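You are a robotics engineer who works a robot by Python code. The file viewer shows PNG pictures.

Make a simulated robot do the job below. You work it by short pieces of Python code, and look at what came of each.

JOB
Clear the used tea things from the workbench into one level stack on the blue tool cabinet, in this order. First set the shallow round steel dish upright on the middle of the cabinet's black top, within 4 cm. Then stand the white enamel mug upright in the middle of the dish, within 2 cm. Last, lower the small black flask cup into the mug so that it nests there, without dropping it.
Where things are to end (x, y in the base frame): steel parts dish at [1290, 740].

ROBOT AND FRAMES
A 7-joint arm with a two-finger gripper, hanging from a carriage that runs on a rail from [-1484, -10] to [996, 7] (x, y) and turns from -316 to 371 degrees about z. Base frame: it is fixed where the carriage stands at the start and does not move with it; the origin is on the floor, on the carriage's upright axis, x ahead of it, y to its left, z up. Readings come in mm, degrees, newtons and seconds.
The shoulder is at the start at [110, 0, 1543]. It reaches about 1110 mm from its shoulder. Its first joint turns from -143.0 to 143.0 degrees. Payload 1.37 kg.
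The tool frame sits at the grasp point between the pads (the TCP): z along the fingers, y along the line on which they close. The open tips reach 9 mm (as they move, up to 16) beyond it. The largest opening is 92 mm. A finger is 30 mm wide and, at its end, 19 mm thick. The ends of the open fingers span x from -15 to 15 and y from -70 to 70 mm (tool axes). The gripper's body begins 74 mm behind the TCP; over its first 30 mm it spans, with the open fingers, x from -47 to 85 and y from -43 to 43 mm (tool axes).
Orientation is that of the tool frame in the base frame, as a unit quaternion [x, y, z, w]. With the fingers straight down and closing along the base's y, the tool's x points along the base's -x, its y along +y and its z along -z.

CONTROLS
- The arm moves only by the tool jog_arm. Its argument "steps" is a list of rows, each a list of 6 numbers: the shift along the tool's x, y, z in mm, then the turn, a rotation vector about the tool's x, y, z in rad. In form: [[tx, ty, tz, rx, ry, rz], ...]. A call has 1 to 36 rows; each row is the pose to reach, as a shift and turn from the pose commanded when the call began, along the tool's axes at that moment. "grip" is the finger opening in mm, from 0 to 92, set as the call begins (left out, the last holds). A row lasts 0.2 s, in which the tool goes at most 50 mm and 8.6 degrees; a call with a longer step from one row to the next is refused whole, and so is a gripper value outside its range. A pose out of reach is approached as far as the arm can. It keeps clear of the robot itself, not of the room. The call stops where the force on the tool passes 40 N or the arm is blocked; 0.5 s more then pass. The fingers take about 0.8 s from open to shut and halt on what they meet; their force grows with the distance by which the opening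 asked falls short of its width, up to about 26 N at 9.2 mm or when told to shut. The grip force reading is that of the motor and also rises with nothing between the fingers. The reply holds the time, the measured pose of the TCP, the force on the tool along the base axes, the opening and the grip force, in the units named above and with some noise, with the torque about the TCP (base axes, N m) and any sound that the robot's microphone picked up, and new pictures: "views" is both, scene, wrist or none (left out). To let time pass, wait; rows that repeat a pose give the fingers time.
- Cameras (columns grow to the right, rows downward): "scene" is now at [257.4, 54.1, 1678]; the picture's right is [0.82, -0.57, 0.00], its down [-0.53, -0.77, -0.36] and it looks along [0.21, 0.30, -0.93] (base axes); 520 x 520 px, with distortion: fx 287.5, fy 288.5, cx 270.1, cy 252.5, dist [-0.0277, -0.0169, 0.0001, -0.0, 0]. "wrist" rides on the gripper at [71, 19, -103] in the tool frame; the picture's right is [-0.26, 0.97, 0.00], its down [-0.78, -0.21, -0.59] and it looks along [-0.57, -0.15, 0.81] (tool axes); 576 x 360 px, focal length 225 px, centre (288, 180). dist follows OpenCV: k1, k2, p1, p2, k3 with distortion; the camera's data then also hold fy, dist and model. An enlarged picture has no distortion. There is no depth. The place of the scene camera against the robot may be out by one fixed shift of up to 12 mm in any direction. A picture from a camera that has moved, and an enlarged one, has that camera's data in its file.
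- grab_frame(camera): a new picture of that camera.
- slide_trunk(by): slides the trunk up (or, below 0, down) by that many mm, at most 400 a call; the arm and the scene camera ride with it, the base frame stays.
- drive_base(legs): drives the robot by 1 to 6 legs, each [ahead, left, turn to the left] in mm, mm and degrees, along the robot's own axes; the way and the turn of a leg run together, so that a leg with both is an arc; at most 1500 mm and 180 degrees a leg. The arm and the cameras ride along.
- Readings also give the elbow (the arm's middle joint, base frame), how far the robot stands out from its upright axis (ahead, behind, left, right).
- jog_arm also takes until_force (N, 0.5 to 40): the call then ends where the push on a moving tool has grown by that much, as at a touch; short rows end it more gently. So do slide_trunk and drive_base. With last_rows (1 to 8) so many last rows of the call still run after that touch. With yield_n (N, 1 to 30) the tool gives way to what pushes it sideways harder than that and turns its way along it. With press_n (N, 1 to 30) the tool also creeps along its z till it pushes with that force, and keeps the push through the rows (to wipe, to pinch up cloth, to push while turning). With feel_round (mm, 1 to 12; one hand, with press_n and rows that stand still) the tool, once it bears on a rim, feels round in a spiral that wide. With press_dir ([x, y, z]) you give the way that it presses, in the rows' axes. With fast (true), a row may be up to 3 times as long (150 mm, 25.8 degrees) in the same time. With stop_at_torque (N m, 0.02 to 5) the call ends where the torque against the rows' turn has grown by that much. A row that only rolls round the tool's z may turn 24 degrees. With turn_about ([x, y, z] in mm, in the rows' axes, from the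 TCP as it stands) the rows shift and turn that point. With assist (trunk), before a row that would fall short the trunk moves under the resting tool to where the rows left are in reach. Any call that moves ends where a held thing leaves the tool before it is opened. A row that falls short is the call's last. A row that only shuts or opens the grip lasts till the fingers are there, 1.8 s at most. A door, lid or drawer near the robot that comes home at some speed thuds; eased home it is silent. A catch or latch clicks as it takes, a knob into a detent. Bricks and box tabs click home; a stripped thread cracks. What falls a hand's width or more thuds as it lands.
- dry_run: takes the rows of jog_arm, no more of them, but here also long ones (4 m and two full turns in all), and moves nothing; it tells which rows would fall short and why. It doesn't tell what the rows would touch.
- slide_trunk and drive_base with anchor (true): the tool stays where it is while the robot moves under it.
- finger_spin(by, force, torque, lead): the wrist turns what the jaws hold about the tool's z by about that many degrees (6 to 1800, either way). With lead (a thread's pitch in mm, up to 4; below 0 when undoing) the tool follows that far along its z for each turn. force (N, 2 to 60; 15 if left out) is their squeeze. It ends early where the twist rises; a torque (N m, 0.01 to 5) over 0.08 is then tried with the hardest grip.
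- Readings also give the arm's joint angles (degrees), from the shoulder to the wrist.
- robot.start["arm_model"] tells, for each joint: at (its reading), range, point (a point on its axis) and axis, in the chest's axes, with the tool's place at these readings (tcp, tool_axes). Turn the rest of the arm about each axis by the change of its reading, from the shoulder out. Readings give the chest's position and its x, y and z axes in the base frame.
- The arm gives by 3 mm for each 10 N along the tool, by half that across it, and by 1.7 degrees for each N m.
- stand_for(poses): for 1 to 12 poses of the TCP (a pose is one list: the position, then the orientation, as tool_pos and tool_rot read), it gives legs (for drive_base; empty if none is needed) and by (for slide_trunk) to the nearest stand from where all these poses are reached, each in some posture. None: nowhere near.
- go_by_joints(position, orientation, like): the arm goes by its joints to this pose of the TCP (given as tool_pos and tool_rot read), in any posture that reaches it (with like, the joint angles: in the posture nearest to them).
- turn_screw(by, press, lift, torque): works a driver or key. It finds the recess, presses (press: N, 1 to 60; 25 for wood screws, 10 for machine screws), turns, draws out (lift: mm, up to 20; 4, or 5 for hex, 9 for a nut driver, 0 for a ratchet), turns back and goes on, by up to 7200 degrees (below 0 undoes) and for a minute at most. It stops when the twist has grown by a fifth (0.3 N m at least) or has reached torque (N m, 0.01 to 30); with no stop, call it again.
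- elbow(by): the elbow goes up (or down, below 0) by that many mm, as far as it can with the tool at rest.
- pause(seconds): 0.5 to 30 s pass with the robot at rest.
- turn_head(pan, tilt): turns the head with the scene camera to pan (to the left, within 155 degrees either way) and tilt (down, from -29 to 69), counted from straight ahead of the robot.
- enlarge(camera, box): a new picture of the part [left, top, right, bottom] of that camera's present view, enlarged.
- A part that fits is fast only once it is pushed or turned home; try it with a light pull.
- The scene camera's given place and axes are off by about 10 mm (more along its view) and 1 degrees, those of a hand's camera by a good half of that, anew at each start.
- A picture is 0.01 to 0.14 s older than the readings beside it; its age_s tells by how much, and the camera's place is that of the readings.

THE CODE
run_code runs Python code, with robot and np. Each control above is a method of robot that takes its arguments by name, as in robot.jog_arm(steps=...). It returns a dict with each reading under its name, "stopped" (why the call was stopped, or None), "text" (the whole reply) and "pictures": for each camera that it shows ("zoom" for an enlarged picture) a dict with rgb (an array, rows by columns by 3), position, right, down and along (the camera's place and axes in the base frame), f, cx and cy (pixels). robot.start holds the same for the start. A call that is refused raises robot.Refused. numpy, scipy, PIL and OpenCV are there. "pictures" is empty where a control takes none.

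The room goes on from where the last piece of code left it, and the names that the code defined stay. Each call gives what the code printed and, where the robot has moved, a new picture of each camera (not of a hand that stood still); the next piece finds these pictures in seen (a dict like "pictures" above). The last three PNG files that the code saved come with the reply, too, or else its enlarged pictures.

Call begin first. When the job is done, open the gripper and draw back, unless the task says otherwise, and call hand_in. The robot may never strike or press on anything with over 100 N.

Request:
begin()

```text
The code runs in /workdir/runs/start0.
clock: 0.0
tool_pos: [793.9, 80.5, 1075.9]
tool_rot: [-0.001, 1.0, 0.0, 0.0]
contact_force: [-0.3, 1.0, 0.2]
moment: [0.0, 0.02, 0.02]
opening: 92.0
grasp_force: 0.1
joint angles: [-3.5, 37.1, -2.6, -11.4, 2.1, -21.9, 7.5]
elbow: [605.7, 56.9, 1458.2]
trunk travel left (down, up): [-375.0, 206.0]
robot x, y, heading: [3.4, 1.0, 0.0]
stands out: [851.0, 140.0, 153.0, 100.0]
chest position: [0.2, 0.7, 1457.8]
chest axes: [[1.0, 0.0, 0.0], [0.0, 1.0, 0.0], [0.0, 0.0, 1.0]]
head pan, tilt: [55.4, 68.8]
at 0 s; pictures: scene, wrist
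```

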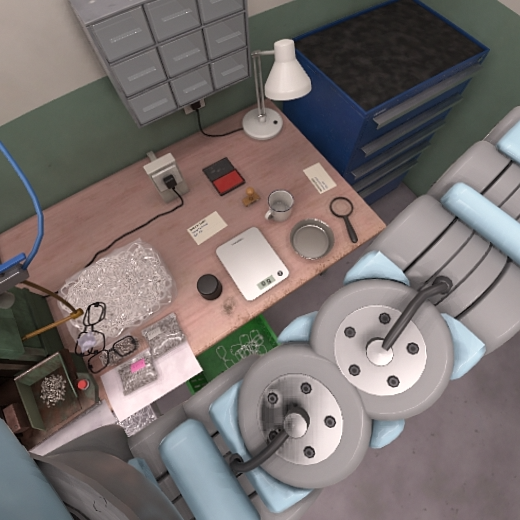

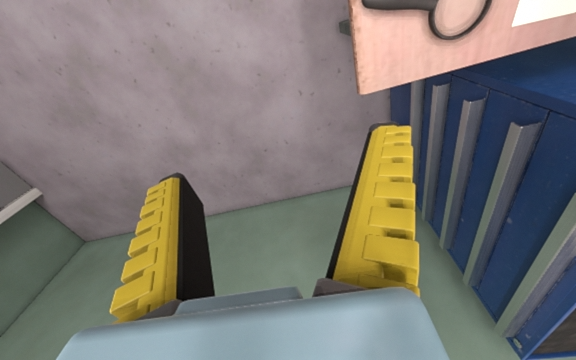

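```python
from PIL import Image
import json
s=robot.start
for k,v in s.items():
    if k not in('pictures',): print(k, v)
for c,p in s['pictures'].items():
    print(c,{k:v for k,v in p.items() if k!='rgb'})
z1=robot.enlarge(camera='scene',box=[240,165,370,295])
z2=robot.enlarge(camera='scene',box=[160,235,260,335])
z3=robot.enlarge(camera='scene',box=[280,0,500,220])
for z in (z1,z2,z3):
    p=z['pictures']['zoom'];print({k:v for k,v in p.items() if k!='rgb'},p['rgb'].shape)
```

```text
stopped None
text clock: 0.0
tool_pos: [793.9, 80.5, 1075.9]
tool_rot: [-0.001, 1.0, 0.0, 0.0]
contact_force: [-0.3, 1.0, 0.2]
moment: [0.0, 0.02, 0.02]
opening: 92.0
grasp_force: 0.1
joint angles: [-3.5, 37.1, -2.6, -11.4, 2.1, -21.9, 7.5]
elbow: [605.7, 56.9, 1458.2]
trunk travel left (down, up): [-375.0, 206.0]
robot x, y, heading: [3.4, 1.0, 0.0]
stands out: [851.0, 140.0, 153.0, 100.0]
chest position: [0.2, 0.7, 1457.8]
chest axes: [[1.0, 0.0, 0.0], [0.0, 1.0, 0.0], [0.0, 0.0, 1.0]]
head pan, tilt: [55.4, 68.8]
clock 0.0
tool_pos [793.9, 80.5, 1075.9]
tool_rot [-0.001, 1.0, 0.0, 0.0]
contact_force [-0.3, 1.0, 0.2]
moment [0.0, 0.02, 0.02]
opening 92.0
grasp_force 0.1
joint angles [-3.5, 37.1, -2.6, -11.4, 2.1, -21.9, 7.5]
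elbow [605.7, 56.9, 1458.2]
trunk travel left (down, up) [-375.0, 206.0]
robot x, y, heading [3.4, 1.0, 0.0]
stands out [851.0, 140.0, 153.0, 100.0]
chest position [0.2, 0.7, 1457.8]
chest axes [[1.0, 0.0, 0.0], [0.0, 1.0, 0.0], [0.0, 0.0, 1.0]]
head pan, tilt [55.4, 68.8]
arm_model {'at': [-3.52, 37.15, -2.61, -11.42, 2.08, -21.9, 7.53], 'range': [[-141.0, 141.0], [-24.0, 37.0], [-36.0, 36.0], [-17.0, 37.0], [-164.0, 164.0], [-39.0, 39.0], [-172.0, 172.0]], 'point': [[110.0, 0.0, 85.0], [216.6, 6.6, -72.8], [343.0, 17.5, -23.0], [605.4, 56.8, -3.3], [667.0, 64.9, -31.4], [794.0, 81.7, -168.9], [794.0, 81.7, -228.9]], 'axis': [[0.0, 0.0, -1.0], [0.1843, -2.9943, 0.0], [0.7298, 0.0449, -1.8616], [0.5832, -3.955, 0.1332], [0.9036, 0.1194, -0.4115], [0.3932, -2.9741, 0.0005], [-0.0001, -0.0002, -1.0]], 'slides': [False, False, False, False, False, False, False], 'tcp': [794.0, 81.7, -381.9], 'tool_axes': [[-1.0, 0.0, 0.0001], [0.0, 1.0, -0.0002], [-0.0001, -0.0002, -1.0]]}
scene {'position': array([ 257.4,   54.1, 1678. ]), 'right': array([ 0.8226, -0.5686,  0.    ]), 'down': array([-0.5299, -0.7667, -0.3624]), 'along': array([ 0.206 ,  0.2981, -0.932 ]), 'f': 287.5, 'cx': 270.1, 'cy': 252.5, 'fy': 288.5, 'dist': array([-0.0277, -0.0169,  0.0001, -0.    ,  0.    ]), 'model': 'radial', 'age_s': 0.04}
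wrist {'position': array([ 723.4,  101.8, 1180.5]), 'right': array([ 2.621e-01,  9.651e-01, -8.000e-04]), 'down': array([ 0.7793, -0.2112,  0.5899]), 'along': array([ 0.5692, -0.1552, -0.8075]), 'f': 225.4, 'cx': 288.0, 'cy': 180.0, 'age_s': 0.055}
{'position': array([ 257.4,   54.1, 1678. ]), 'right': array([ 0.8226, -0.5686,  0.    ]), 'down': array([-0.5299, -0.7667, -0.3624]), 'along': array([ 0.206 ,  0.2981, -0.932 ]), 'f': 1143.5, 'cx': 119.9, 'cy': 350.1, 'age_s': 0.04} (520, 520, 3)
{'position': array([ 257.4,   54.1, 1678. ]), 'right': array([ 0.8226, -0.5686,  0.    ]), 'down': array([-0.5299, -0.7667, -0.3624]), 'along': array([ 0.206 ,  0.2981, -0.932 ]), 'f': 1483.4, 'cx': 572.0, 'cy': 91.4, 'age_s': 0.04} (520, 520, 3)
{'position': array([ 257.4,   54.1, 1678. ]), 'right': array([ 0.8226, -0.5686,  0.    ]), 'down': array([-0.5299, -0.7667, -0.3624]), 'along': array([ 0.206 ,  0.2981, -0.932 ]), 'f': 605.7, 'cx': -19.2, 'cy': 588.1, 'age_s': 0.04} (520, 520, 3)
at 0 s; pictures: 002_zoom.png, 003_zoom.png, 004_zoom.png
```

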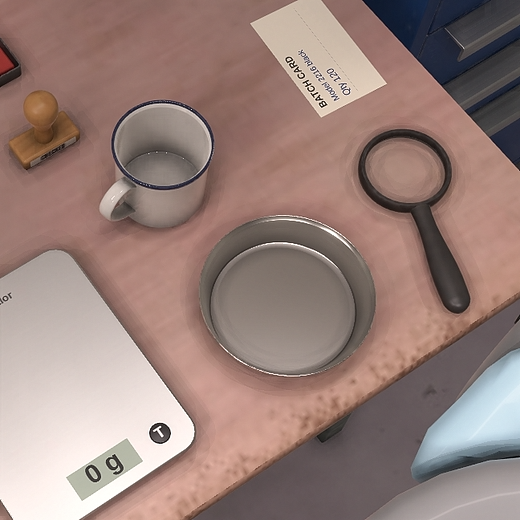

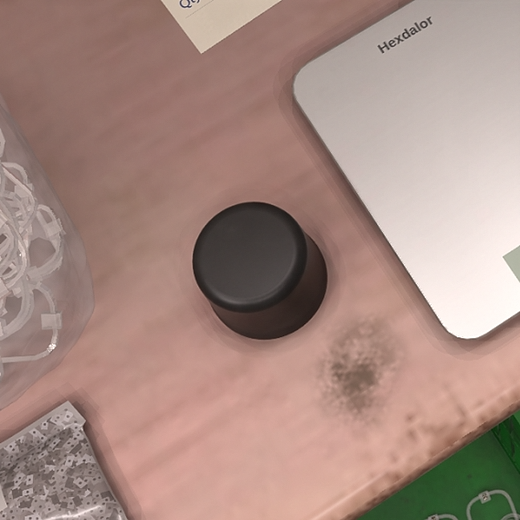

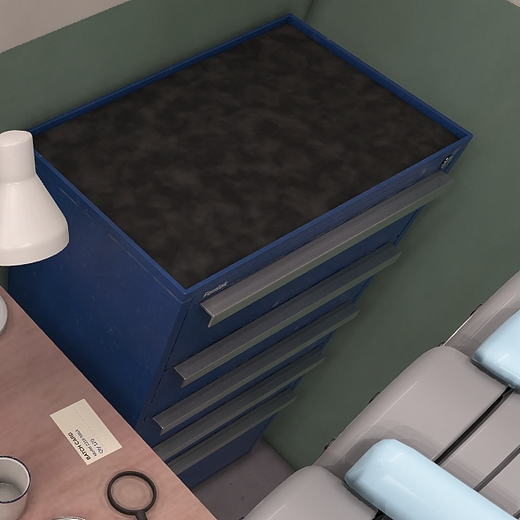

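```python
import cv2, time
from scipy.spatial.transform import Rotation as R, Slerp
np.set_printoptions(precision=1,suppress=True,linewidth=160)
def ray(p,uv):
    u,v=uv
    if 'dist' in p and p.get('dist') is not None:
        K=np.array([[p['f'],0,p['cx']],[0,p.get('fy',p['f']),p['cy']],[0,0,1]])
        x,y=cv2.undistortPoints(np.array([[[u,v]]],float),K,np.array(p['dist']))[0,0]
    else:
        x=(u-p['cx'])/p['f'];y=(v-p['cy'])/p.get('fy',p['f'])
    d=np.array(p['along'])+x*np.array(p['right'])+y*np.array(p['down'])
    return np.array(p['position'],float),d/np.linalg.norm(d)
def onz(p,uv,z):
    o,d=ray(p,uv);return o+d*(z-o[2])/d[2]
def proj(p,X):
    X=np.atleast_2d(X)-np.array(p['position'])
    c=np.stack([X@p['right'],X@p['down'],X@p['along']],1)
    x=c[:,0]/c[:,2];y=c[:,1]/c[:,2]
    if p.get('dist') is not None:
        k=p['dist'];r2=x*x+y*y;f=1+k[0]*r2+k[1]*r2*r2+k[4]*r2**3
        x,y=x*f+2*k[2]*x*y+k[3]*(r2+2*x*x),y*f+k[2]*(r2+2*y*y)+2*k[3]*x*y
    return np.stack([x*p['f']+p['cx'],y*p.get('fy',p['f'])+p['cy']],1)
def tri(*obs):
    A=np.zeros((3,3));b=np.zeros(3);rs=[ray(p,uv) for p,uv in obs]
    for o,d in rs:
        M=np.eye(3)-np.outer(d,d);A+=M;b+=M@o
    X=np.linalg.solve(A,b)
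    return X,[round(float(np.linalg.norm(np.cross(X-o,d))),1) for o,d in rs]
S0=s['pictures']['scene'];W0=s['pictures']['wrist']
Z1,Z2,Z3=[z['pictures']['zoom'] for z in (z1,z2,z3)]
print(tri((S0,(386,227)),(W0,(359,95))))
print(tri((S0,(342,206)),(W0,(461,8))))
for zt in (750,):
    print('dish',onz(Z1,(288,296),zt+30),'mug',onz(Z1,(163,144),zt+80),'cup',onz(Z2,(250,256),zt+50))
    print('lamp base',onz(S0,(263,124),zt))
for z in (800,900,1000,1100):
    c=[onz(Z3,uv,z) for uv in [(187,291),(473,135),(291,14),(25,133)]]
    print(z,np.array(c),np.mean(c,0))
```

```text
(array([882.2, 201.1, 721. ]), [2.6, 2.6])
(array([781. , 348.7, 761.6]), [1.6, 1.6])
dish [602.9 300.3 780. ] mug [582.7 460.  830. ] cup [229.1 357.9 800. ]
lamp base [767.6 845.1 750. ]
800 [[1125.8  613.6  800. ]
 [1945.7  598.2  800. ]
 [1942.6 1148.6  800. ]
 [1141.3 1162.3  800. ]] [1538.8  880.7  800. ]
900 [[1026.9  549.8  900. ]
 [1753.4  536.3  900. ]
 [1750.6 1023.9  900. ]
 [1040.7 1036.1  900. ]] [1392.9  786.5  900. ]
1000 [[ 928.   486.1 1000. ]
 [1561.1  474.3 1000. ]
 [1558.7  899.3 1000. ]
 [ 940.   909.9 1000. ]] [1246.9  692.4 1000. ]
1100 [[ 829.1  422.4 1100. ]
 [1368.8  412.3 1100. ]
 [1366.8  774.6 1100. ]
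 [ 839.3  783.6 1100. ]] [1101.   598.2 1100. ]
at 0 s; pictures: none, as the robot has not moved
```

```python
def save(p,name,sc=1):
    im=Image.fromarray(p['rgb'] if isinstance(p,dict) else p)
    if sc!=1: im=im.resize((int(im.width*sc),int(im.height*sc)),Image.LANCZOS)
    im.save(name)
ims=[];H={}
for pan,tilt in [(35,30),(90,30),(150,35),(-30,35)]:
    r=robot.turn_head(pan=pan,tilt=tilt);H[(pan,tilt)]=r['pictures']['scene'];ims.append(r['pictures']['scene']['rgb'])
    print({k:v for k,v in r['pictures']['scene'].items() if k in('position','along')})
save(np.vstack([np.hstack(ims[:2]),np.hstack(ims[2:])]),'around.png')
r=robot.turn_head(pan=55,tilt=60)
```

```text
{'position': array([ 313.3,   65.2, 1741. ]), 'along': array([ 0.7,  0.5, -0.5])}
{'position': array([ 220. ,  113.9, 1741. ]), 'along': array([ 0. ,  0.9, -0.5])}
{'position': array([ 124.5,   55.1, 1731.4]), 'along': array([-0.7,  0.4, -0.6])}
{'position': array([ 315.5,  -55.1, 1731.4]), 'along': array([ 0.7, -0.4, -0.6])}
at 10 s; pictures: scene, wrist, around.png
```

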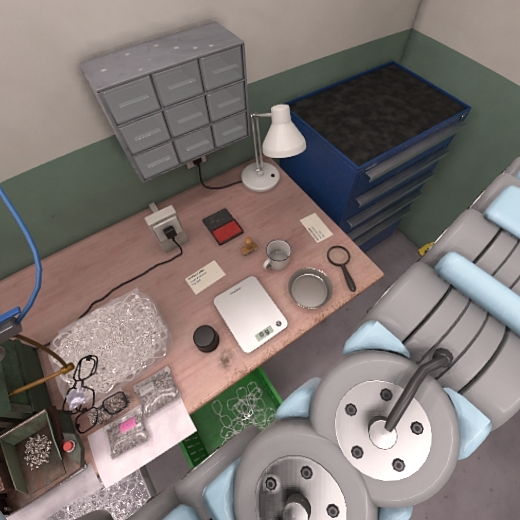

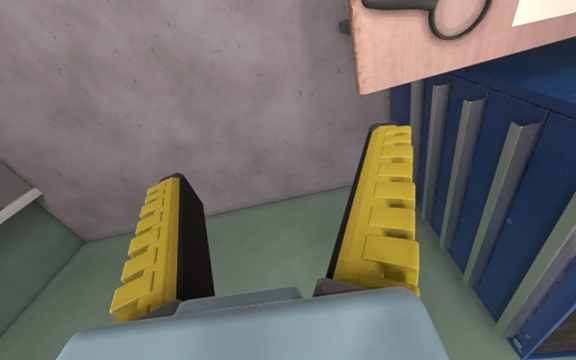

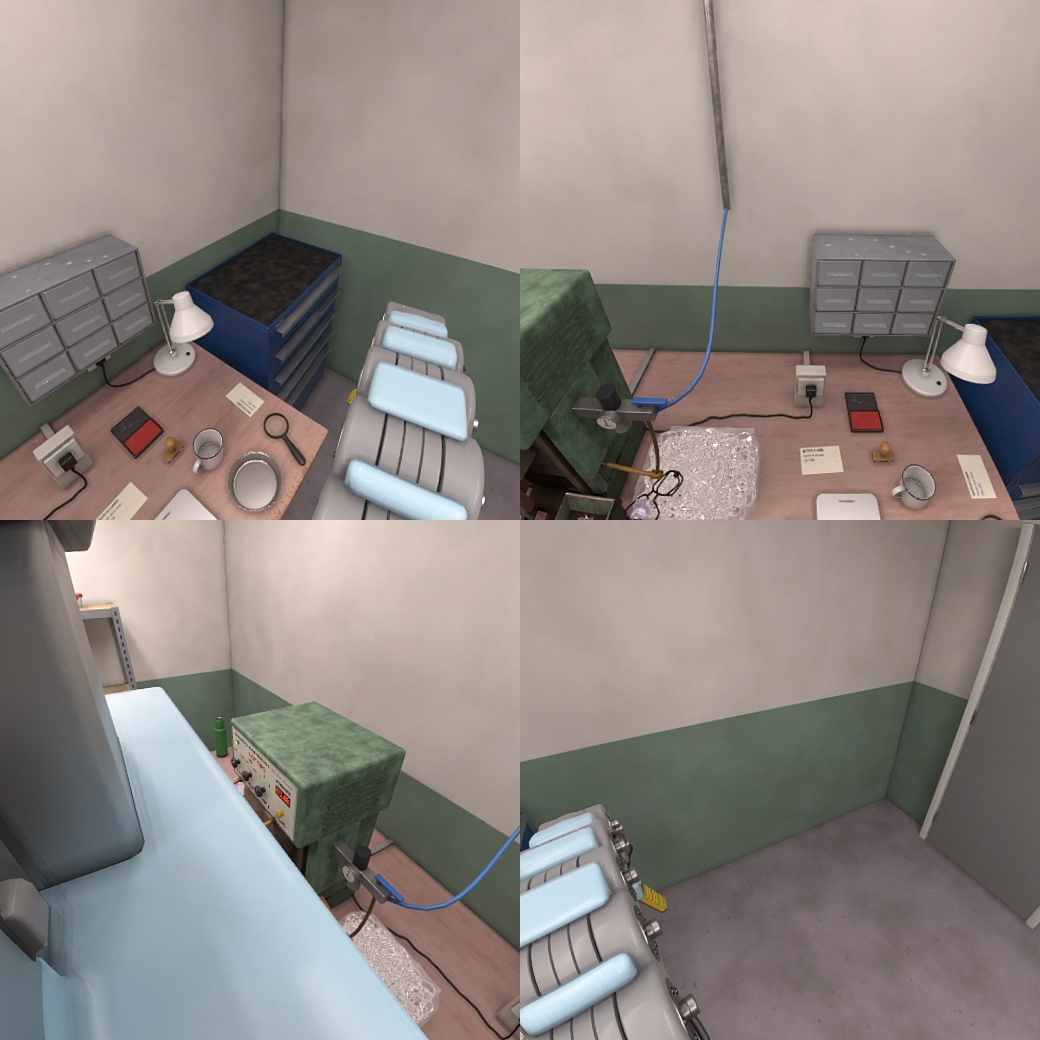

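```python
last=r
def upd(r):
    global last
    last=r;return r
def pose(r=None):
    r=r or last
    return np.array(r['tool_pos'],float),R.from_quat(r['tool_rot'])
def Rdown(yaw=0,tilt=0,roll=0):
    # yaw: about base z; tilt: fingers lean toward the local +x (away from camera side)... ; roll about tool z
    return R.from_euler('z',yaw,degrees=True)*R.from_euler('y',-tilt,degrees=True)*R.from_quat([0,1,0,0])*R.from_euler('z',roll,degrees=True)
def mkrows(p0,R0,wps,step=30,astep=6,ease=True):
    rows=[];pa,Ra=p0,R0
    for pb,Rb in wps:
        pb=np.array(pb,float);Rb=Rb if Rb is not None else Ra
        dv=(Ra.inv()*Rb).as_rotvec()
        n=max(1,int(np.ceil(max(np.linalg.norm(pb-pa)/step,np.degrees(np.linalg.norm(dv))/astep))))
        if ease and n>=3:
            w=np.ones(n+1);w[0]=w[-1]=.5;ts=np.cumsum(w)/w.sum()
        else: ts=np.arange(1,n+1)/n
        for t in ts:
            p=pa+(pb-pa)*t;Rr=Ra*R.from_rotvec(dv*t)
            rows.append((p,Rr))
        pa,Ra=pb,Rb
    return rows
def rel(p0,R0,rows):
    return [list(map(float,np.r_[R0.inv().apply(p-p0),(R0.inv()*Rr).as_rotvec()])) for p,Rr in rows]
def brief(r):
    p,Q=pose(r)
    print('t',r['clock'],'stop',r['stopped'],'pos',p,'z-axis',np.round(Q.apply([0,0,1]),3).tolist(),'y-axis',np.round(Q.apply([0,1,0]),3).tolist(),'F',r['contact_force'],'M',r['moment'],'open',r['opening'],'gf',r['grasp_force'],'q',r['joint angles'],'elb',r['elbow'])
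    ex=[l for l in r['text'].split('\n') if l.split(':')[0] not in ('clock','tool_pos','tool_rot','contact_force','moment','opening','grasp_force','joint angles','elbow','trunk travel left (down, up)','robot x, y, heading','stands out','chest position','chest axes','head pan, tilt')]
    if ex: print('  >>',ex)
def dry(wps,step=150,astep=25):
    p0,R0=pose();rows=mkrows(p0,R0,wps,step,astep,False)
    d=robot.dry_run(steps=rel(p0,R0,rows));print(d['text']);return d
def move(wps,step=30,astep=6,quiet=False,**kw):
    p0,R0=pose();rows=mkrows(p0,R0,wps,step,astep)
    while rows:
        p0,R0=pose();ch,rows=rows[:34],rows[34:]
        r=upd(robot.jog_arm(steps=rel(p0,R0,ch),**kw))
        if r['stopped'] or np.linalg.norm(pose()[0]-ch[-1][0])>10: break
    if not quiet or r['stopped']: brief(r)
    return r
def P(p,Q): return list(map(float,p))+list(map(float,Q.as_quat()))
for p,Q in [((603,300,950),Rdown(0)),((603,300,780),Rdown(0)),((229,358,790),Rdown(0)),((1290,740,1000),Rdown(0)),((1290,740,1200),Rdown(0))]:
    print(p,robot.stand_for(poses=[P(p,Q)])['text'])
d=dry([((500,300,1000),Rdown(0))])
```

```text
(603, 300, 950) legs: []
by: 0.0
(603, 300, 780) legs: []
by: -200.0
(229, 358, 790) legs: []
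by: 0.0
(1290, 740, 1000) legs: [[970.4, 6.5, 0.0], [0.0, 0.0, 30.0]]
by: -300.0
(1290, 740, 1200) legs: [[970.4, 6.5, 0.0], [0.0, 0.0, 30.0]]
by: -100.0
would fall short: row 2, 3 (row 2: joint 3, 6 at its end (1 is at the shoulder); short by 119.0 mm and 0.0 degrees; another posture of the arm reaches the last pose; with assist the robot looks for a place from which the rows are in reach)
at 10 s; pictures: scene, wrist
```

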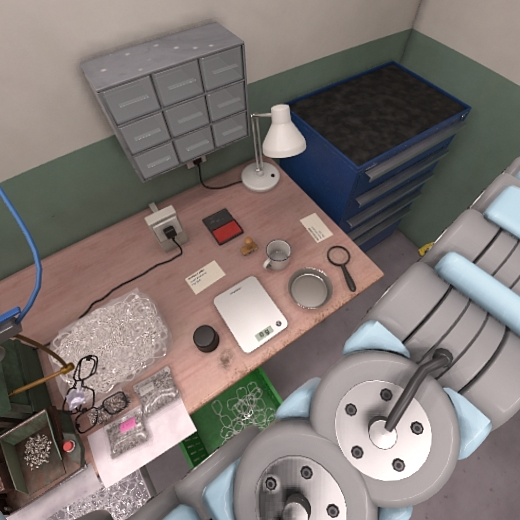

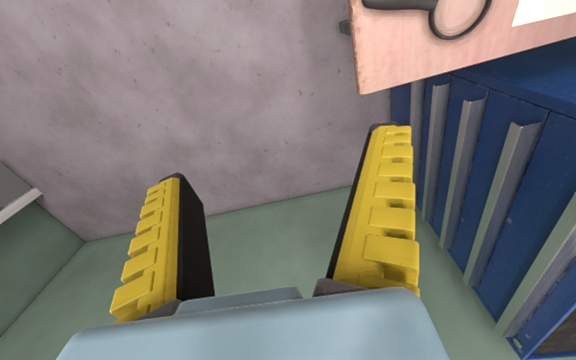

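```python
from scipy.optimize import least_squares
AM=s['arm_model'];q0=np.array(AM['at']);RG=np.array(AM['range']);PT=np.array(AM['point']);AX=np.array(AM['axis'])
T0p=np.array(AM['tcp']);T0R=np.array(AM['tool_axes']).T
def fk(q,pts=False):
    Rm=np.eye(3);t=np.zeros(3);out=[]
    for i in range(7):
        out.append(Rm@PT[i]+t)
        Ri=R.from_rotvec(AX[i]*np.radians(q[i]-q0[i])).as_matrix()
        t=t+Rm@(PT[i]-Ri@PT[i]);Rm=Rm@Ri
    p=Rm@T0p+t
    if pts: return p,Rm@T0R,np.array(out)
    return p,Rm@T0R
def chest(r=None):
    r=r or last
    return np.array(r['chest position'],float),np.array(r['chest axes'],float).T
def mkchest(x,hd,z): return np.array([x,0.7+x*0.0068,z]),R.from_euler('z',hd,degrees=True).as_matrix()
mid=RG.mean(1);half=(RG[:,1]-RG[:,0])/2
def ik(p,Q,ch=None,qi=None,wmid=3.0,wq=0):
    c,C=ch or chest();pl=C.T@(np.array(p)-c);Rl=C.T@Q.as_matrix()
    qi=np.array(last['joint angles'] if qi is None else qi,float)
    def f(q):
        a,B=fk(q)
        return np.r_[a-pl,300*R.from_matrix(Rl.T@B).as_rotvec(),wmid*((q-mid)/half)**3,wq*(q-qi)/half]
    o=least_squares(f,np.clip(qi,RG[:,0]+.01,RG[:,1]-.01),bounds=(RG[:,0],RG[:,1]))
    return o.x,np.linalg.norm(o.fun[:6]),np.max(np.abs((o.x-mid)/half))
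print(fk(np.zeros(7),True))
for x,hd,z in [(0,0,1458),(0,0,1300),(0,30,1300),(0,30,1200),(-100,30,1300),(200,45,1300)]:
    print(x,hd,z)
    for p in [(603,300,780),(603,300,950),(603,300,1100)]:
        q,e,m=ik(p,Rdown(hd),mkchest(x,hd,z),[0,15,0,10,0,-20,0]);print('   ',p,q,round(e,1),round(m,2))
```

```text
(array([  65.8,    3.2, -917.9]), array([[-1.,  0., -0.],
       [ 0.,  1.,  0.],
       [ 0.,  0., -1.]]), array([[ 110. ,    0. ,   85. ],
       [ 216.8,    0. ,  -72.8],
       [ 216.8,    3.2, -209.1],
       [ 138.5,    3.1, -463.3],
       [ 138.4,    3.1, -531.5],
       [  65.8,    3.1, -704.9],
       [  65.8,    3.2, -764.9]]))
0 0 1458
    (603, 300, 780) [ -2.   22.1 -19.3  -3.2 -16.9 -19.8  46.9] 0.0 0.54
    (603, 300, 950) [  4.4  15.1 -28.2  14.4 -39.4 -37.7  24.6] 0.1 0.97
    (603, 300, 1100) [ 19.3  27.2 -36.    6.7  -6.7 -39.   49.9] 38.0 1.0
0 0 1300
    (603, 300, 780) [  4.5  15.  -27.7  14.  -38.7 -37.1  25.1] 0.0 0.95
    (603, 300, 950) [ 19.4  28.1 -36.    6.4  -3.7 -39.   51.1] 38.9 1.0
    (603, 300, 1100) [ 23.8  37.  -36.    6.2  27.  -39.   60.8] 47.9 1.0
0 30 1300
    (603, 300, 780) [-30.6  14.3  28.   14.8  40.9 -37.3   3.4] 0.0 0.96
    (603, 300, 950) [-46.2  28.3  36.    6.2   2.6 -39.  -24.8] 46.0 1.0
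    (603, 300, 1100) [-50.6  37.   36.    6.2 -27.7 -39.  -34.2] 53.9 1.0
0 30 1200
    (603, 300, 780) [-40.2  16.2  36.   13.3  45.9 -39.   -0.1] 19.6 1.0
    (603, 300, 950) [-48.7  37.   36.    4.8 -25.4 -39.  -33.1] 41.2 1.0
    (603, 300, 1100) [-55.   37.   36.    9.3 -33.8 -39.  -37.9] 113.4 1.0
-100 30 1300
    (603, 300, 780) [-23.3  28.   23.1  -2.1   4.5 -25.9 -23.6] 0.0 0.7
    (603, 300, 950) [-35.1  31.6  31.3   3.2  -4.4 -35.  -28.5] 0.1 0.9
    (603, 300, 1100) [-34.2  37.   29.    4.6 -20.6 -39.  -32.1] 13.9 1.0
200 45 1300
    (603, 300, 780) [-14.1   6.1  31.1  25.8  67.  -38.   27. ] 0.1 0.97
    (603, 300, 950) [  1.9  12.1  36.   30.4  96.8 -39.   37.9] 83.9 1.0
    (603, 300, 1100) [ 17.4  31.4  36.   35.9 164.  -39.   82.6] 134.2 1.0
at 10 s; pictures: none, as the robot has not moved
```

```python
ch0=(np.zeros(3),np.eye(3))
def ikbest(p,Q,ch,seeds=None):
    best=None
    for qi in seeds or ([0,15,0,5,0,-20,0],[-20,20,20,5,20,-25,0],[20,20,-20,5,-20,-25,0]):
        o=ik(p,Q,ch,qi)
        if best is None or (o[1]>1,o[2]+o[1])<(best[1]>1,best[2]+best[1]): best=o
    return best
print('      ',*['%5d'%r for r in range(300,1001,100)])
for dz in range(-300,-951,-50):
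    row=[]
    for rr in range(300,1001,100):
        q,e,m=ik((rr+110,0,dz),Rdown(0),ch0,[0,15,0,5,0,-20,0])
        row.append('%5.2f'%m if e<1 else '    -')
    print('%6d'%dz,*row)
```

```text
300   400   500   600   700   800   900  1000
  -300     -     -     -     -  0.91     -     -     -
  -350     -     -     -     -  0.86     -     -     -
  -400     -     -     -     -  0.81     -     -     -
  -450     -     -     -  1.00  0.76     -     -     -
  -500  0.99  1.00  1.00  0.94  0.72     -     -     -
  -550  0.91  0.94  0.94  0.86  0.67     -     -     -
  -600  0.84  0.87  0.87  0.66     -     -     -     -
  -650  0.76  0.80  0.80  0.55     -     -     -     -
  -700  0.69  0.73  0.72  0.53     -     -     -     -
  -750  0.62  0.66  0.55     -     -     -     -     -
  -800  0.56  0.57  0.44     -     -     -     -     -
  -850  0.48  0.39     -     -     -     -     -     -
  -900  0.33     -     -     -     -     -     -     -
  -950     -     -     -     -     -     -     -     -
at 10 s; pictures: none, as the robot has not moved
```

```python
print('lamp top',tri((H[(90,30)],(457,327)),(H[(35,30)],(181,295)),(S0,(284,44))))
print('lamp switch',tri((H[(90,30)],(418,383)),(H[(35,30)],(187,354)),(S0,(276,122))))
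print('cab corner',tri((H[(35,30)],(267,327)),(S0,(366,113))))
wps=[((760,200,1040),Rdown(15)),((660,260,950),Rdown(25))]
d=dry(wps,step=50)
```

```text
lamp top (array([ 714.3,  660.8, 1201.3]), [3.3, 7.8, 5.6])
lamp switch (array([741.5, 736.7, 864.8]), [9.9, 11.2, 11.9])
cab corner (array([ 908.4,  484.8, 1017.5]), [8.4, 8.4])
every row is in reach
at 10 s; pictures: scene, wrist
```

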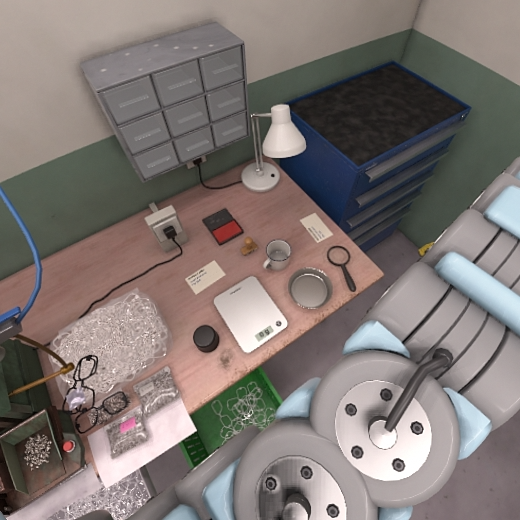

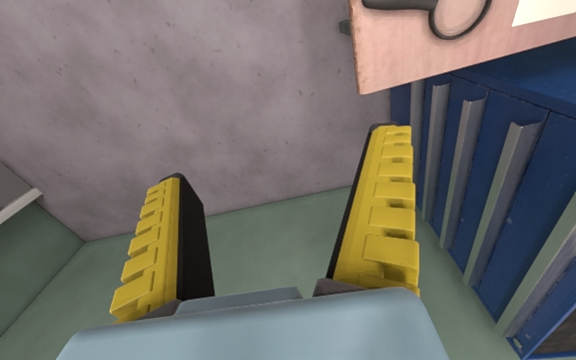

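```python
r=move(wps,views='both')
W1=r['pictures']['wrist'];S1=r['pictures']['scene']
c,C=chest();a,B=fk(last['joint angles']);print(c+C@a,c)
```

```text
t 12.7 stop None pos [659.6 261.5 950. ] z-axis [-0.0, 0.002, -1.0] y-axis [-0.42, 0.908, 0.002] F [-0.2, -0.5, 0.6] M [0.02, 0.01, -0.01] open 91.4 gf 0.1 q [13.7, 34.3, -29.9, -10.8, 13.7, -18.1, 12.4] elb [527.2, 158.7, 1360.0]
  >> ["joints allow a turn about the tool's z of: [170.0, -190.0]"]
[655.4 218.  952. ] [   0.    -0.5 1455.5]
at 13 s; pictures: scene, wrist
```

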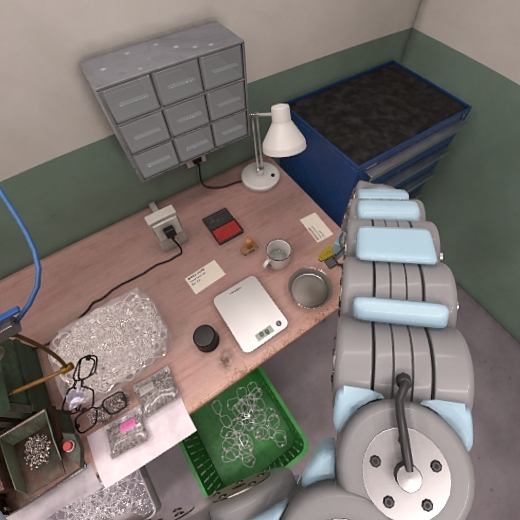

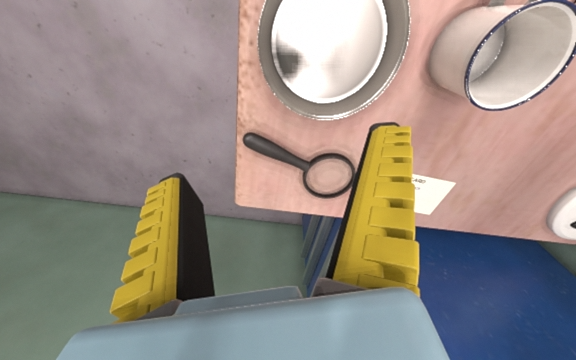

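```python
LOG=[]
_upd=upd
def upd(r):
    global last
    last=r
    try: LOG.append((r['joint angles'],r['tool_pos'],r['tool_rot'],r['chest position'],r['chest axes'],r['elbow']))
    except Exception: pass
    return r
upd(s);upd(r)
wps=[((585,280,920),Rdown(25))]
d=dry(wps,step=50)
if 'every' in d['text']:
    r=move(wps,views='both');W2=r['pictures']['wrist'];save(W2,'w2.png',2)
```

```text
every row is in reach
t 13.9 stop None pos [586.5 279.2 920. ] z-axis [0.001, 0.004, -1.0] y-axis [-0.42, 0.908, 0.003] F [-0.6, -0.2, 0.6] M [-0.01, 0.0, 0.02] open 91.4 gf 0.1 q [11.7, 37.0, -36.8, -15.0, 32.0, -13.6, 10.7] elb [478.9, 203.6, 1358.8]
  >> ["joints allow a turn about the tool's z of: [160.0, -180.0]"]
at 14 s; pictures: scene, wrist, w2.png
```

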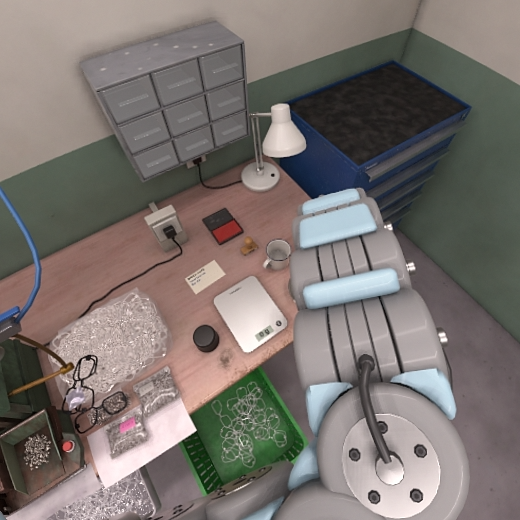

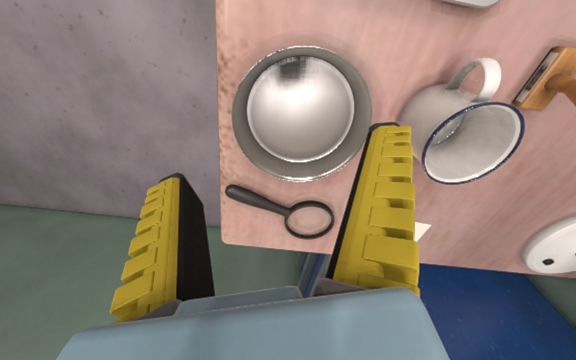

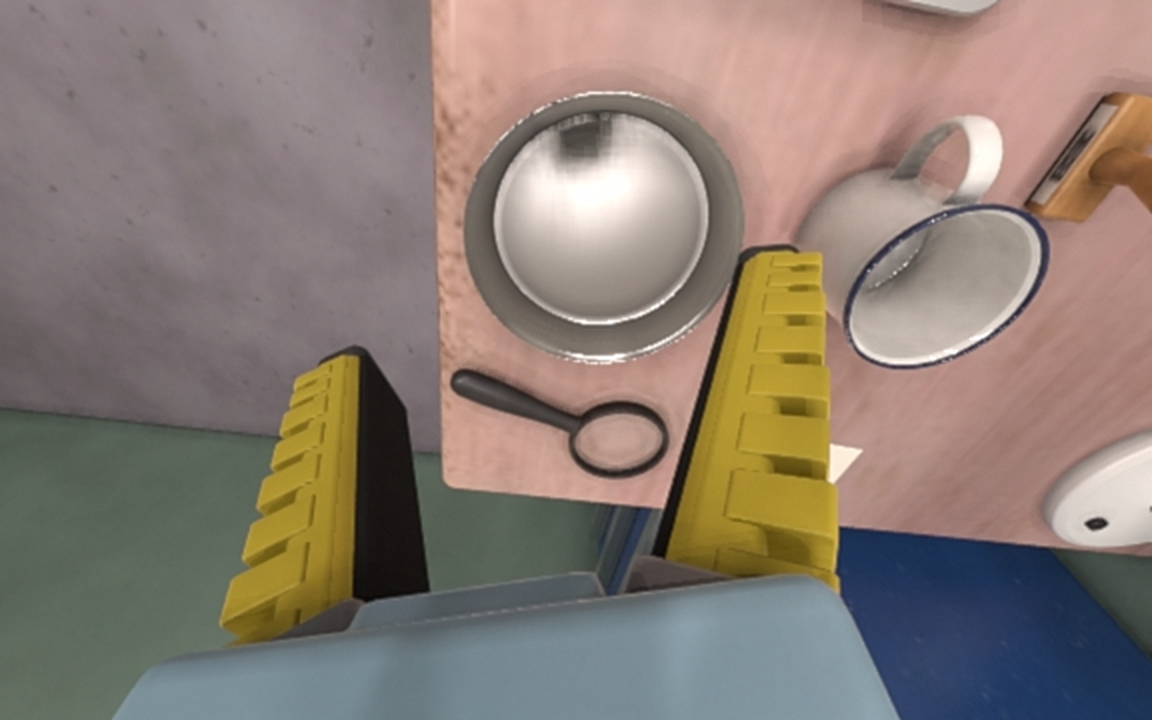

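```python
def zoom(cam,box):
    z=robot.enlarge(camera=cam,box=list(map(int,box)));return z['pictures']['zoom']
A1=zoom('wrist',[180,35,430,191]);A2=zoom('wrist',[340,45,576,193])
print(A1['rgb'].shape)
save(A1,'a1.png',2);save(A2,'a2.png',2)
```

```text
(360, 576, 3)
at 14 s; pictures: a1.png, a2.png
```

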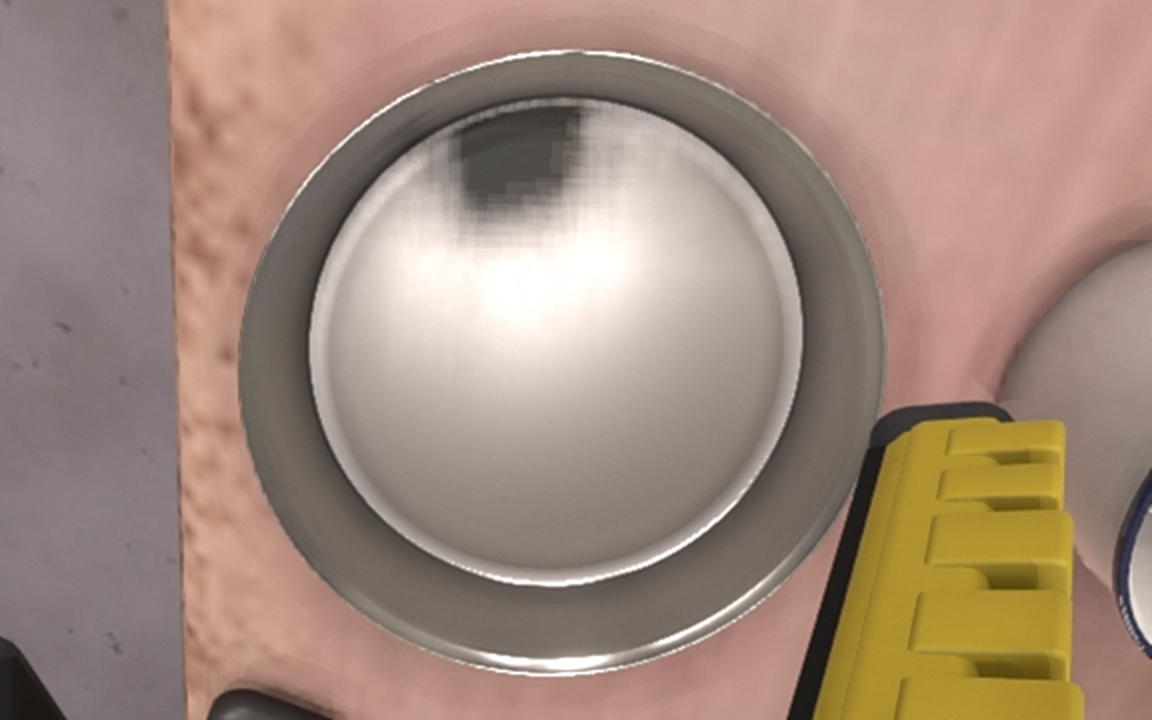

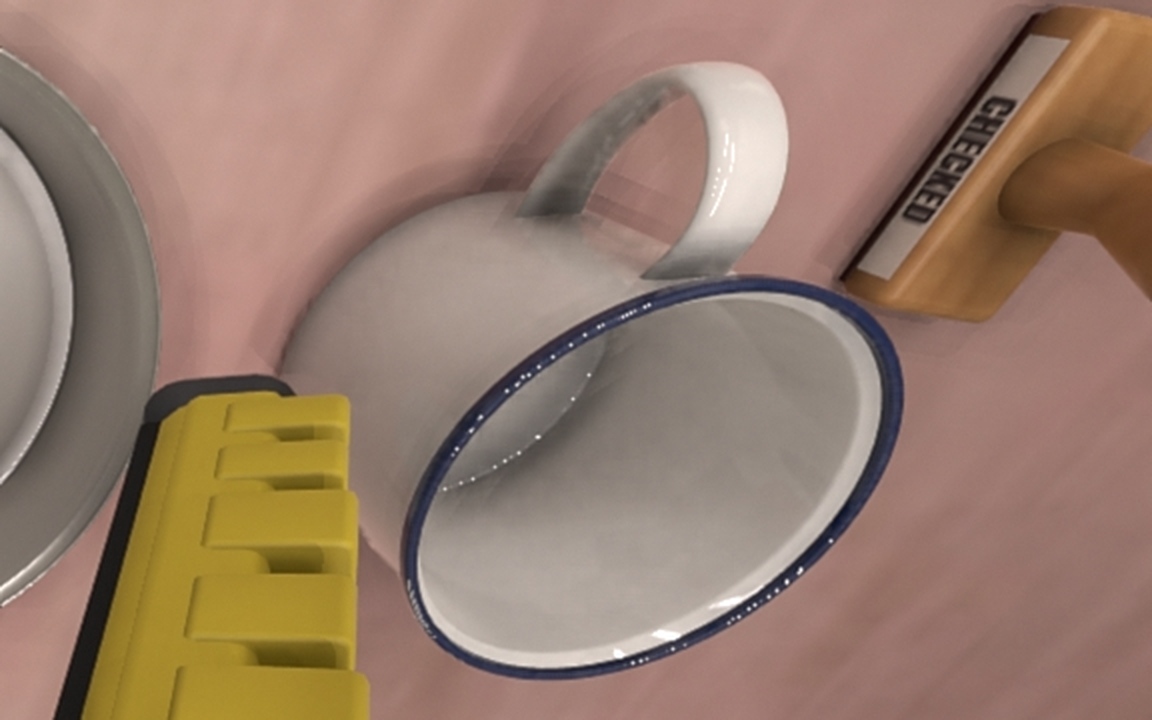

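```python
V={'W1':(W1,None),'W2':(W2,last)}
wps=[((590,300,920),Rdown(105))]
d=dry(wps,step=50)
if 'every' in d['text']:
    r=move(wps,views='both');W3=r['pictures']['wrist'];V['W3']=(W3,r);save(W3,'w3.png',2)
```

```text
every row is in reach
t 17.4 stop None pos [589.6 299.6 920.3] z-axis [0.003, -0.01, -1.0] y-axis [-0.964, -0.265, -0.0] F [0.5, 0.4, -0.5] M [0.02, -0.03, -0.02] open 91.4 gf 0.1 q [14.9, 34.5, -36.6, -11.7, 16.6, -16.2, -58.7] elb [480.8, 193.5, 1341.5]
  >> ["joints allow a turn about the tool's z of: [240.0, -110.0]"]
at 17 s; pictures: scene, wrist, w3.png
```

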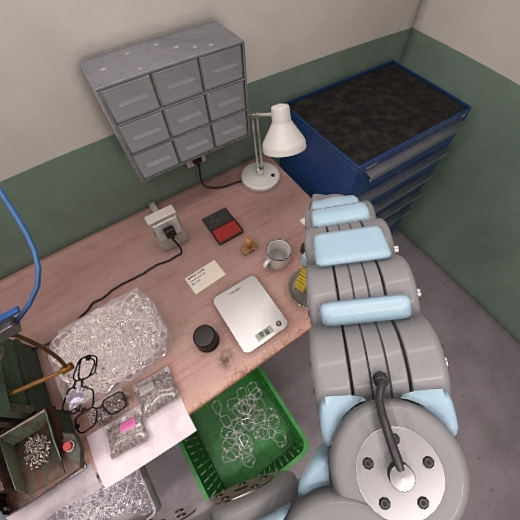

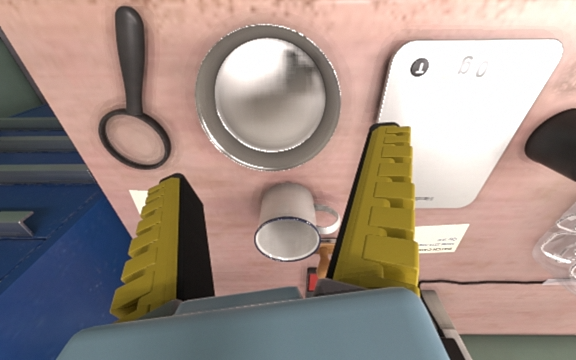

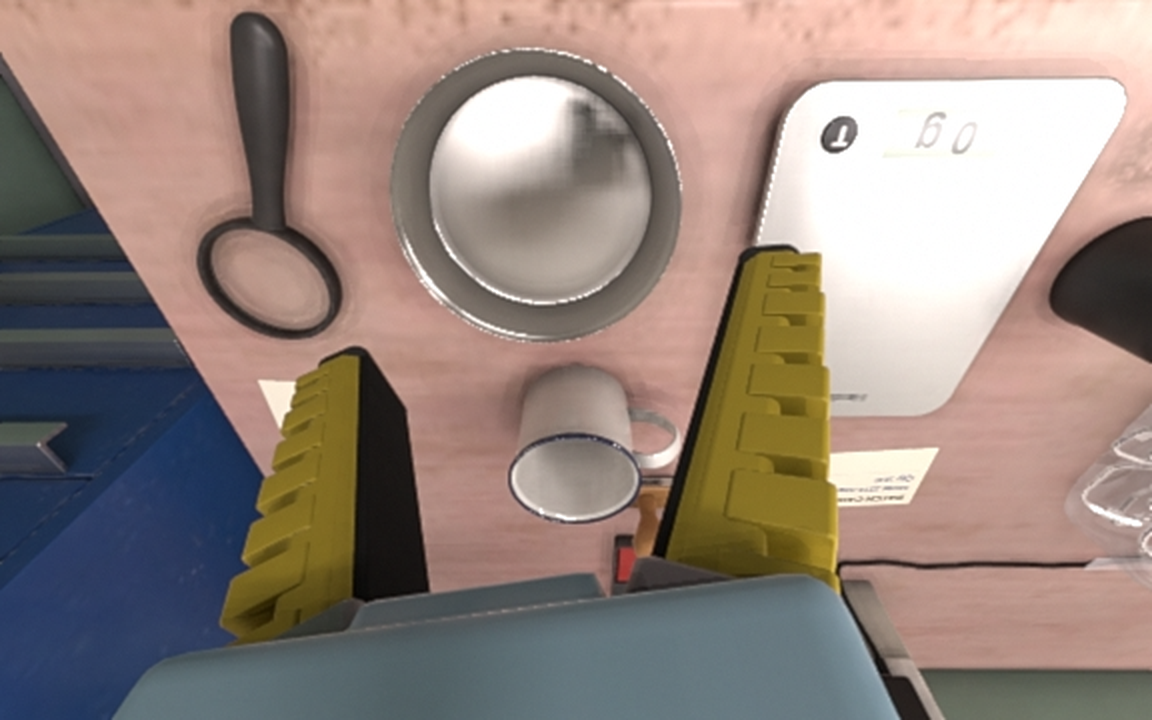

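```python
B1=zoom('wrist',[140,15,396,175]);B2=zoom('wrist',[215,175,359,265])
save(B1,'b1.png',2);save(B2,'b2.png',2)
wps=[((600,420,920),Rdown(160))]
d=dry(wps,step=50)
if 'every' in d['text']:
    r=move(wps,views='both');W4=r['pictures']['wrist'];V['W4']=(W4,r);save(W4,'w4.png',2)
```

```text
every row is in reach
t 20.0 stop None pos [599.4 421.3 918.5] z-axis [-0.003, 0.005, -1.0] y-axis [-0.347, -0.938, -0.003] F [0.6, -0.2, 0.2] M [-0.02, 0.0, 0.05] open 91.4 gf 0.0 q [-3.9, 26.5, -24.0, -2.6, -7.8, -24.1, -106.1] elb [484.7, 257.9, 1278.8]
  >> ["joints allow a turn about the tool's z of: [290.0, -60.0]"]
at 20 s; pictures: scene, wrist, b1.png, b2.png, w4.png
```

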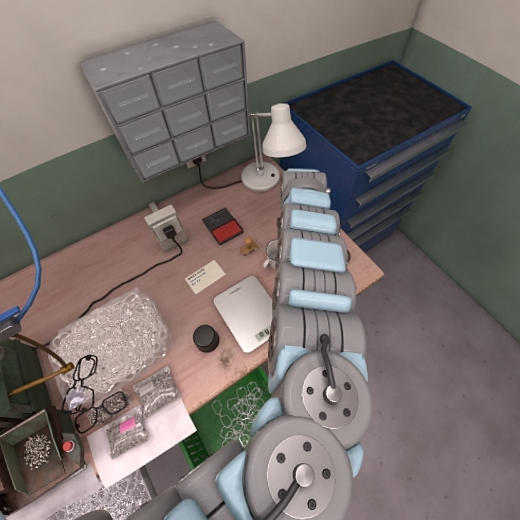

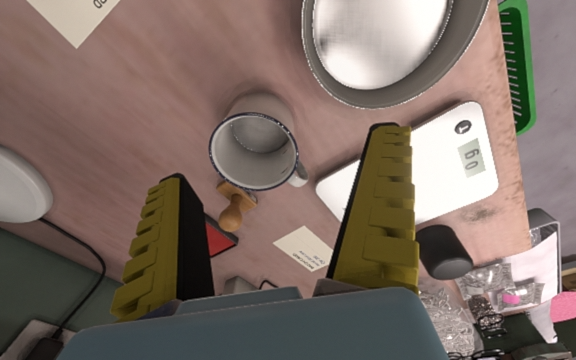

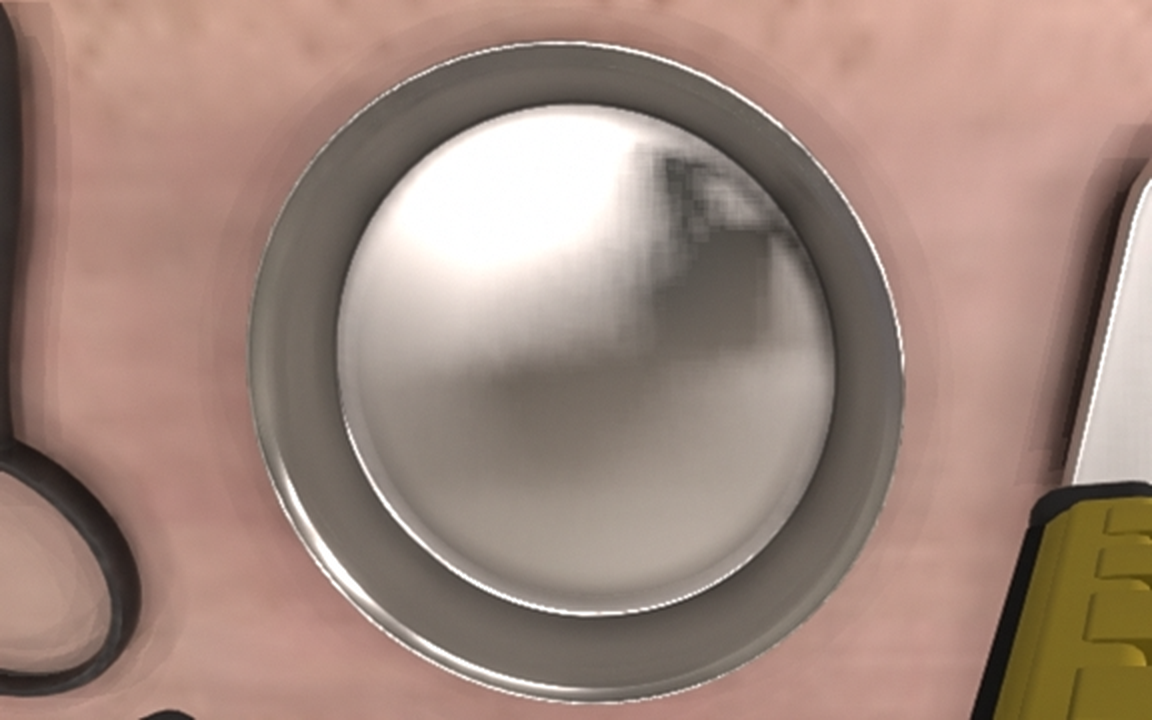

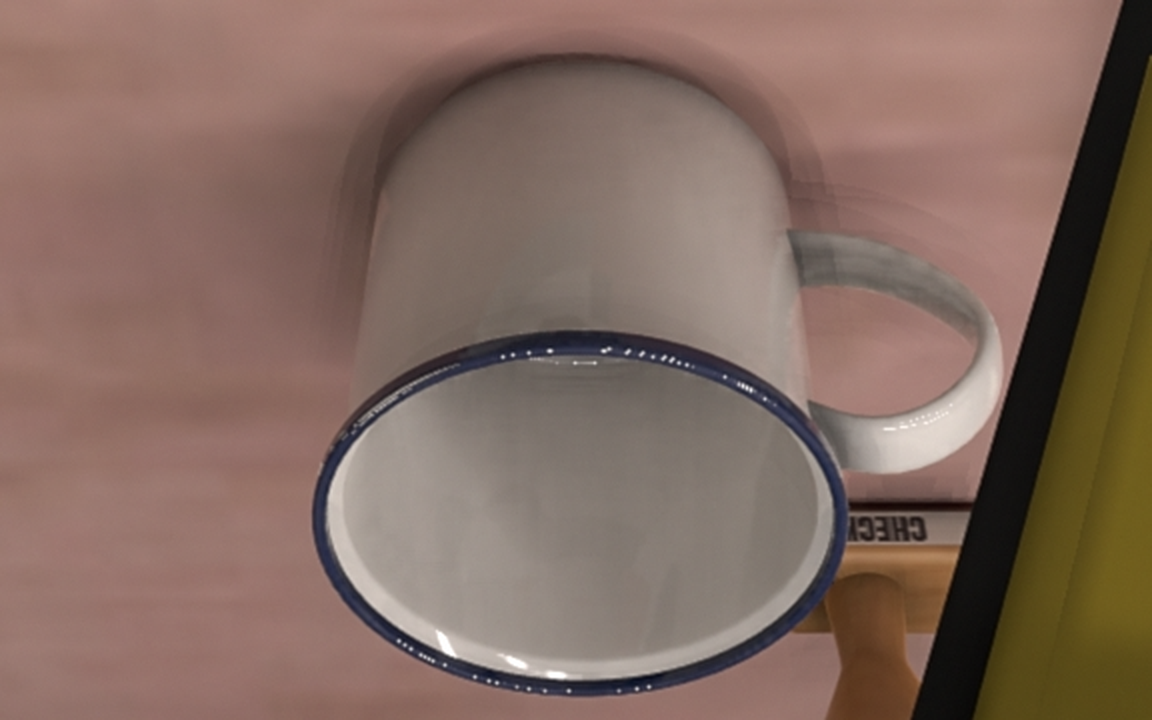

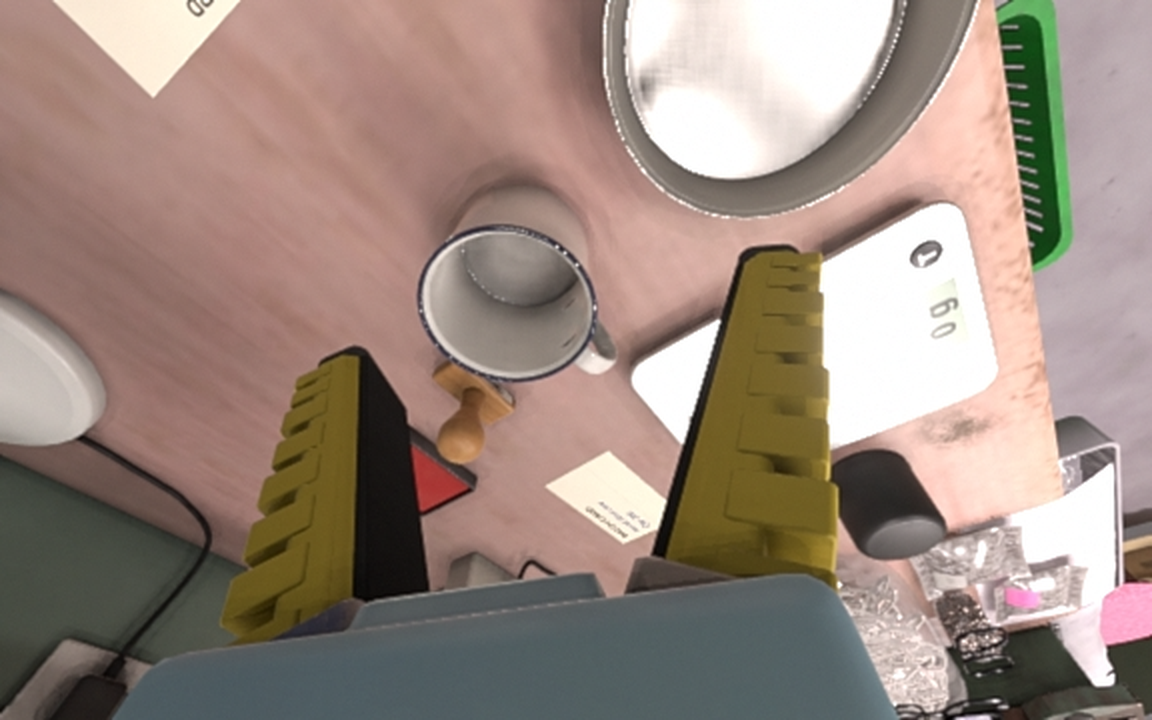

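```python
C1=zoom('wrist',[170,90,346,200]);C2=zoom('wrist',[385,215,505,290]);C3=zoom('wrist',[290,0,498,130])
save(C1,'c1.png',2);save(C2,'c2.png',2);save(C3,'c3.png',2)
```

```text
at 20 s; pictures: c1.png, c2.png, c3.png
```

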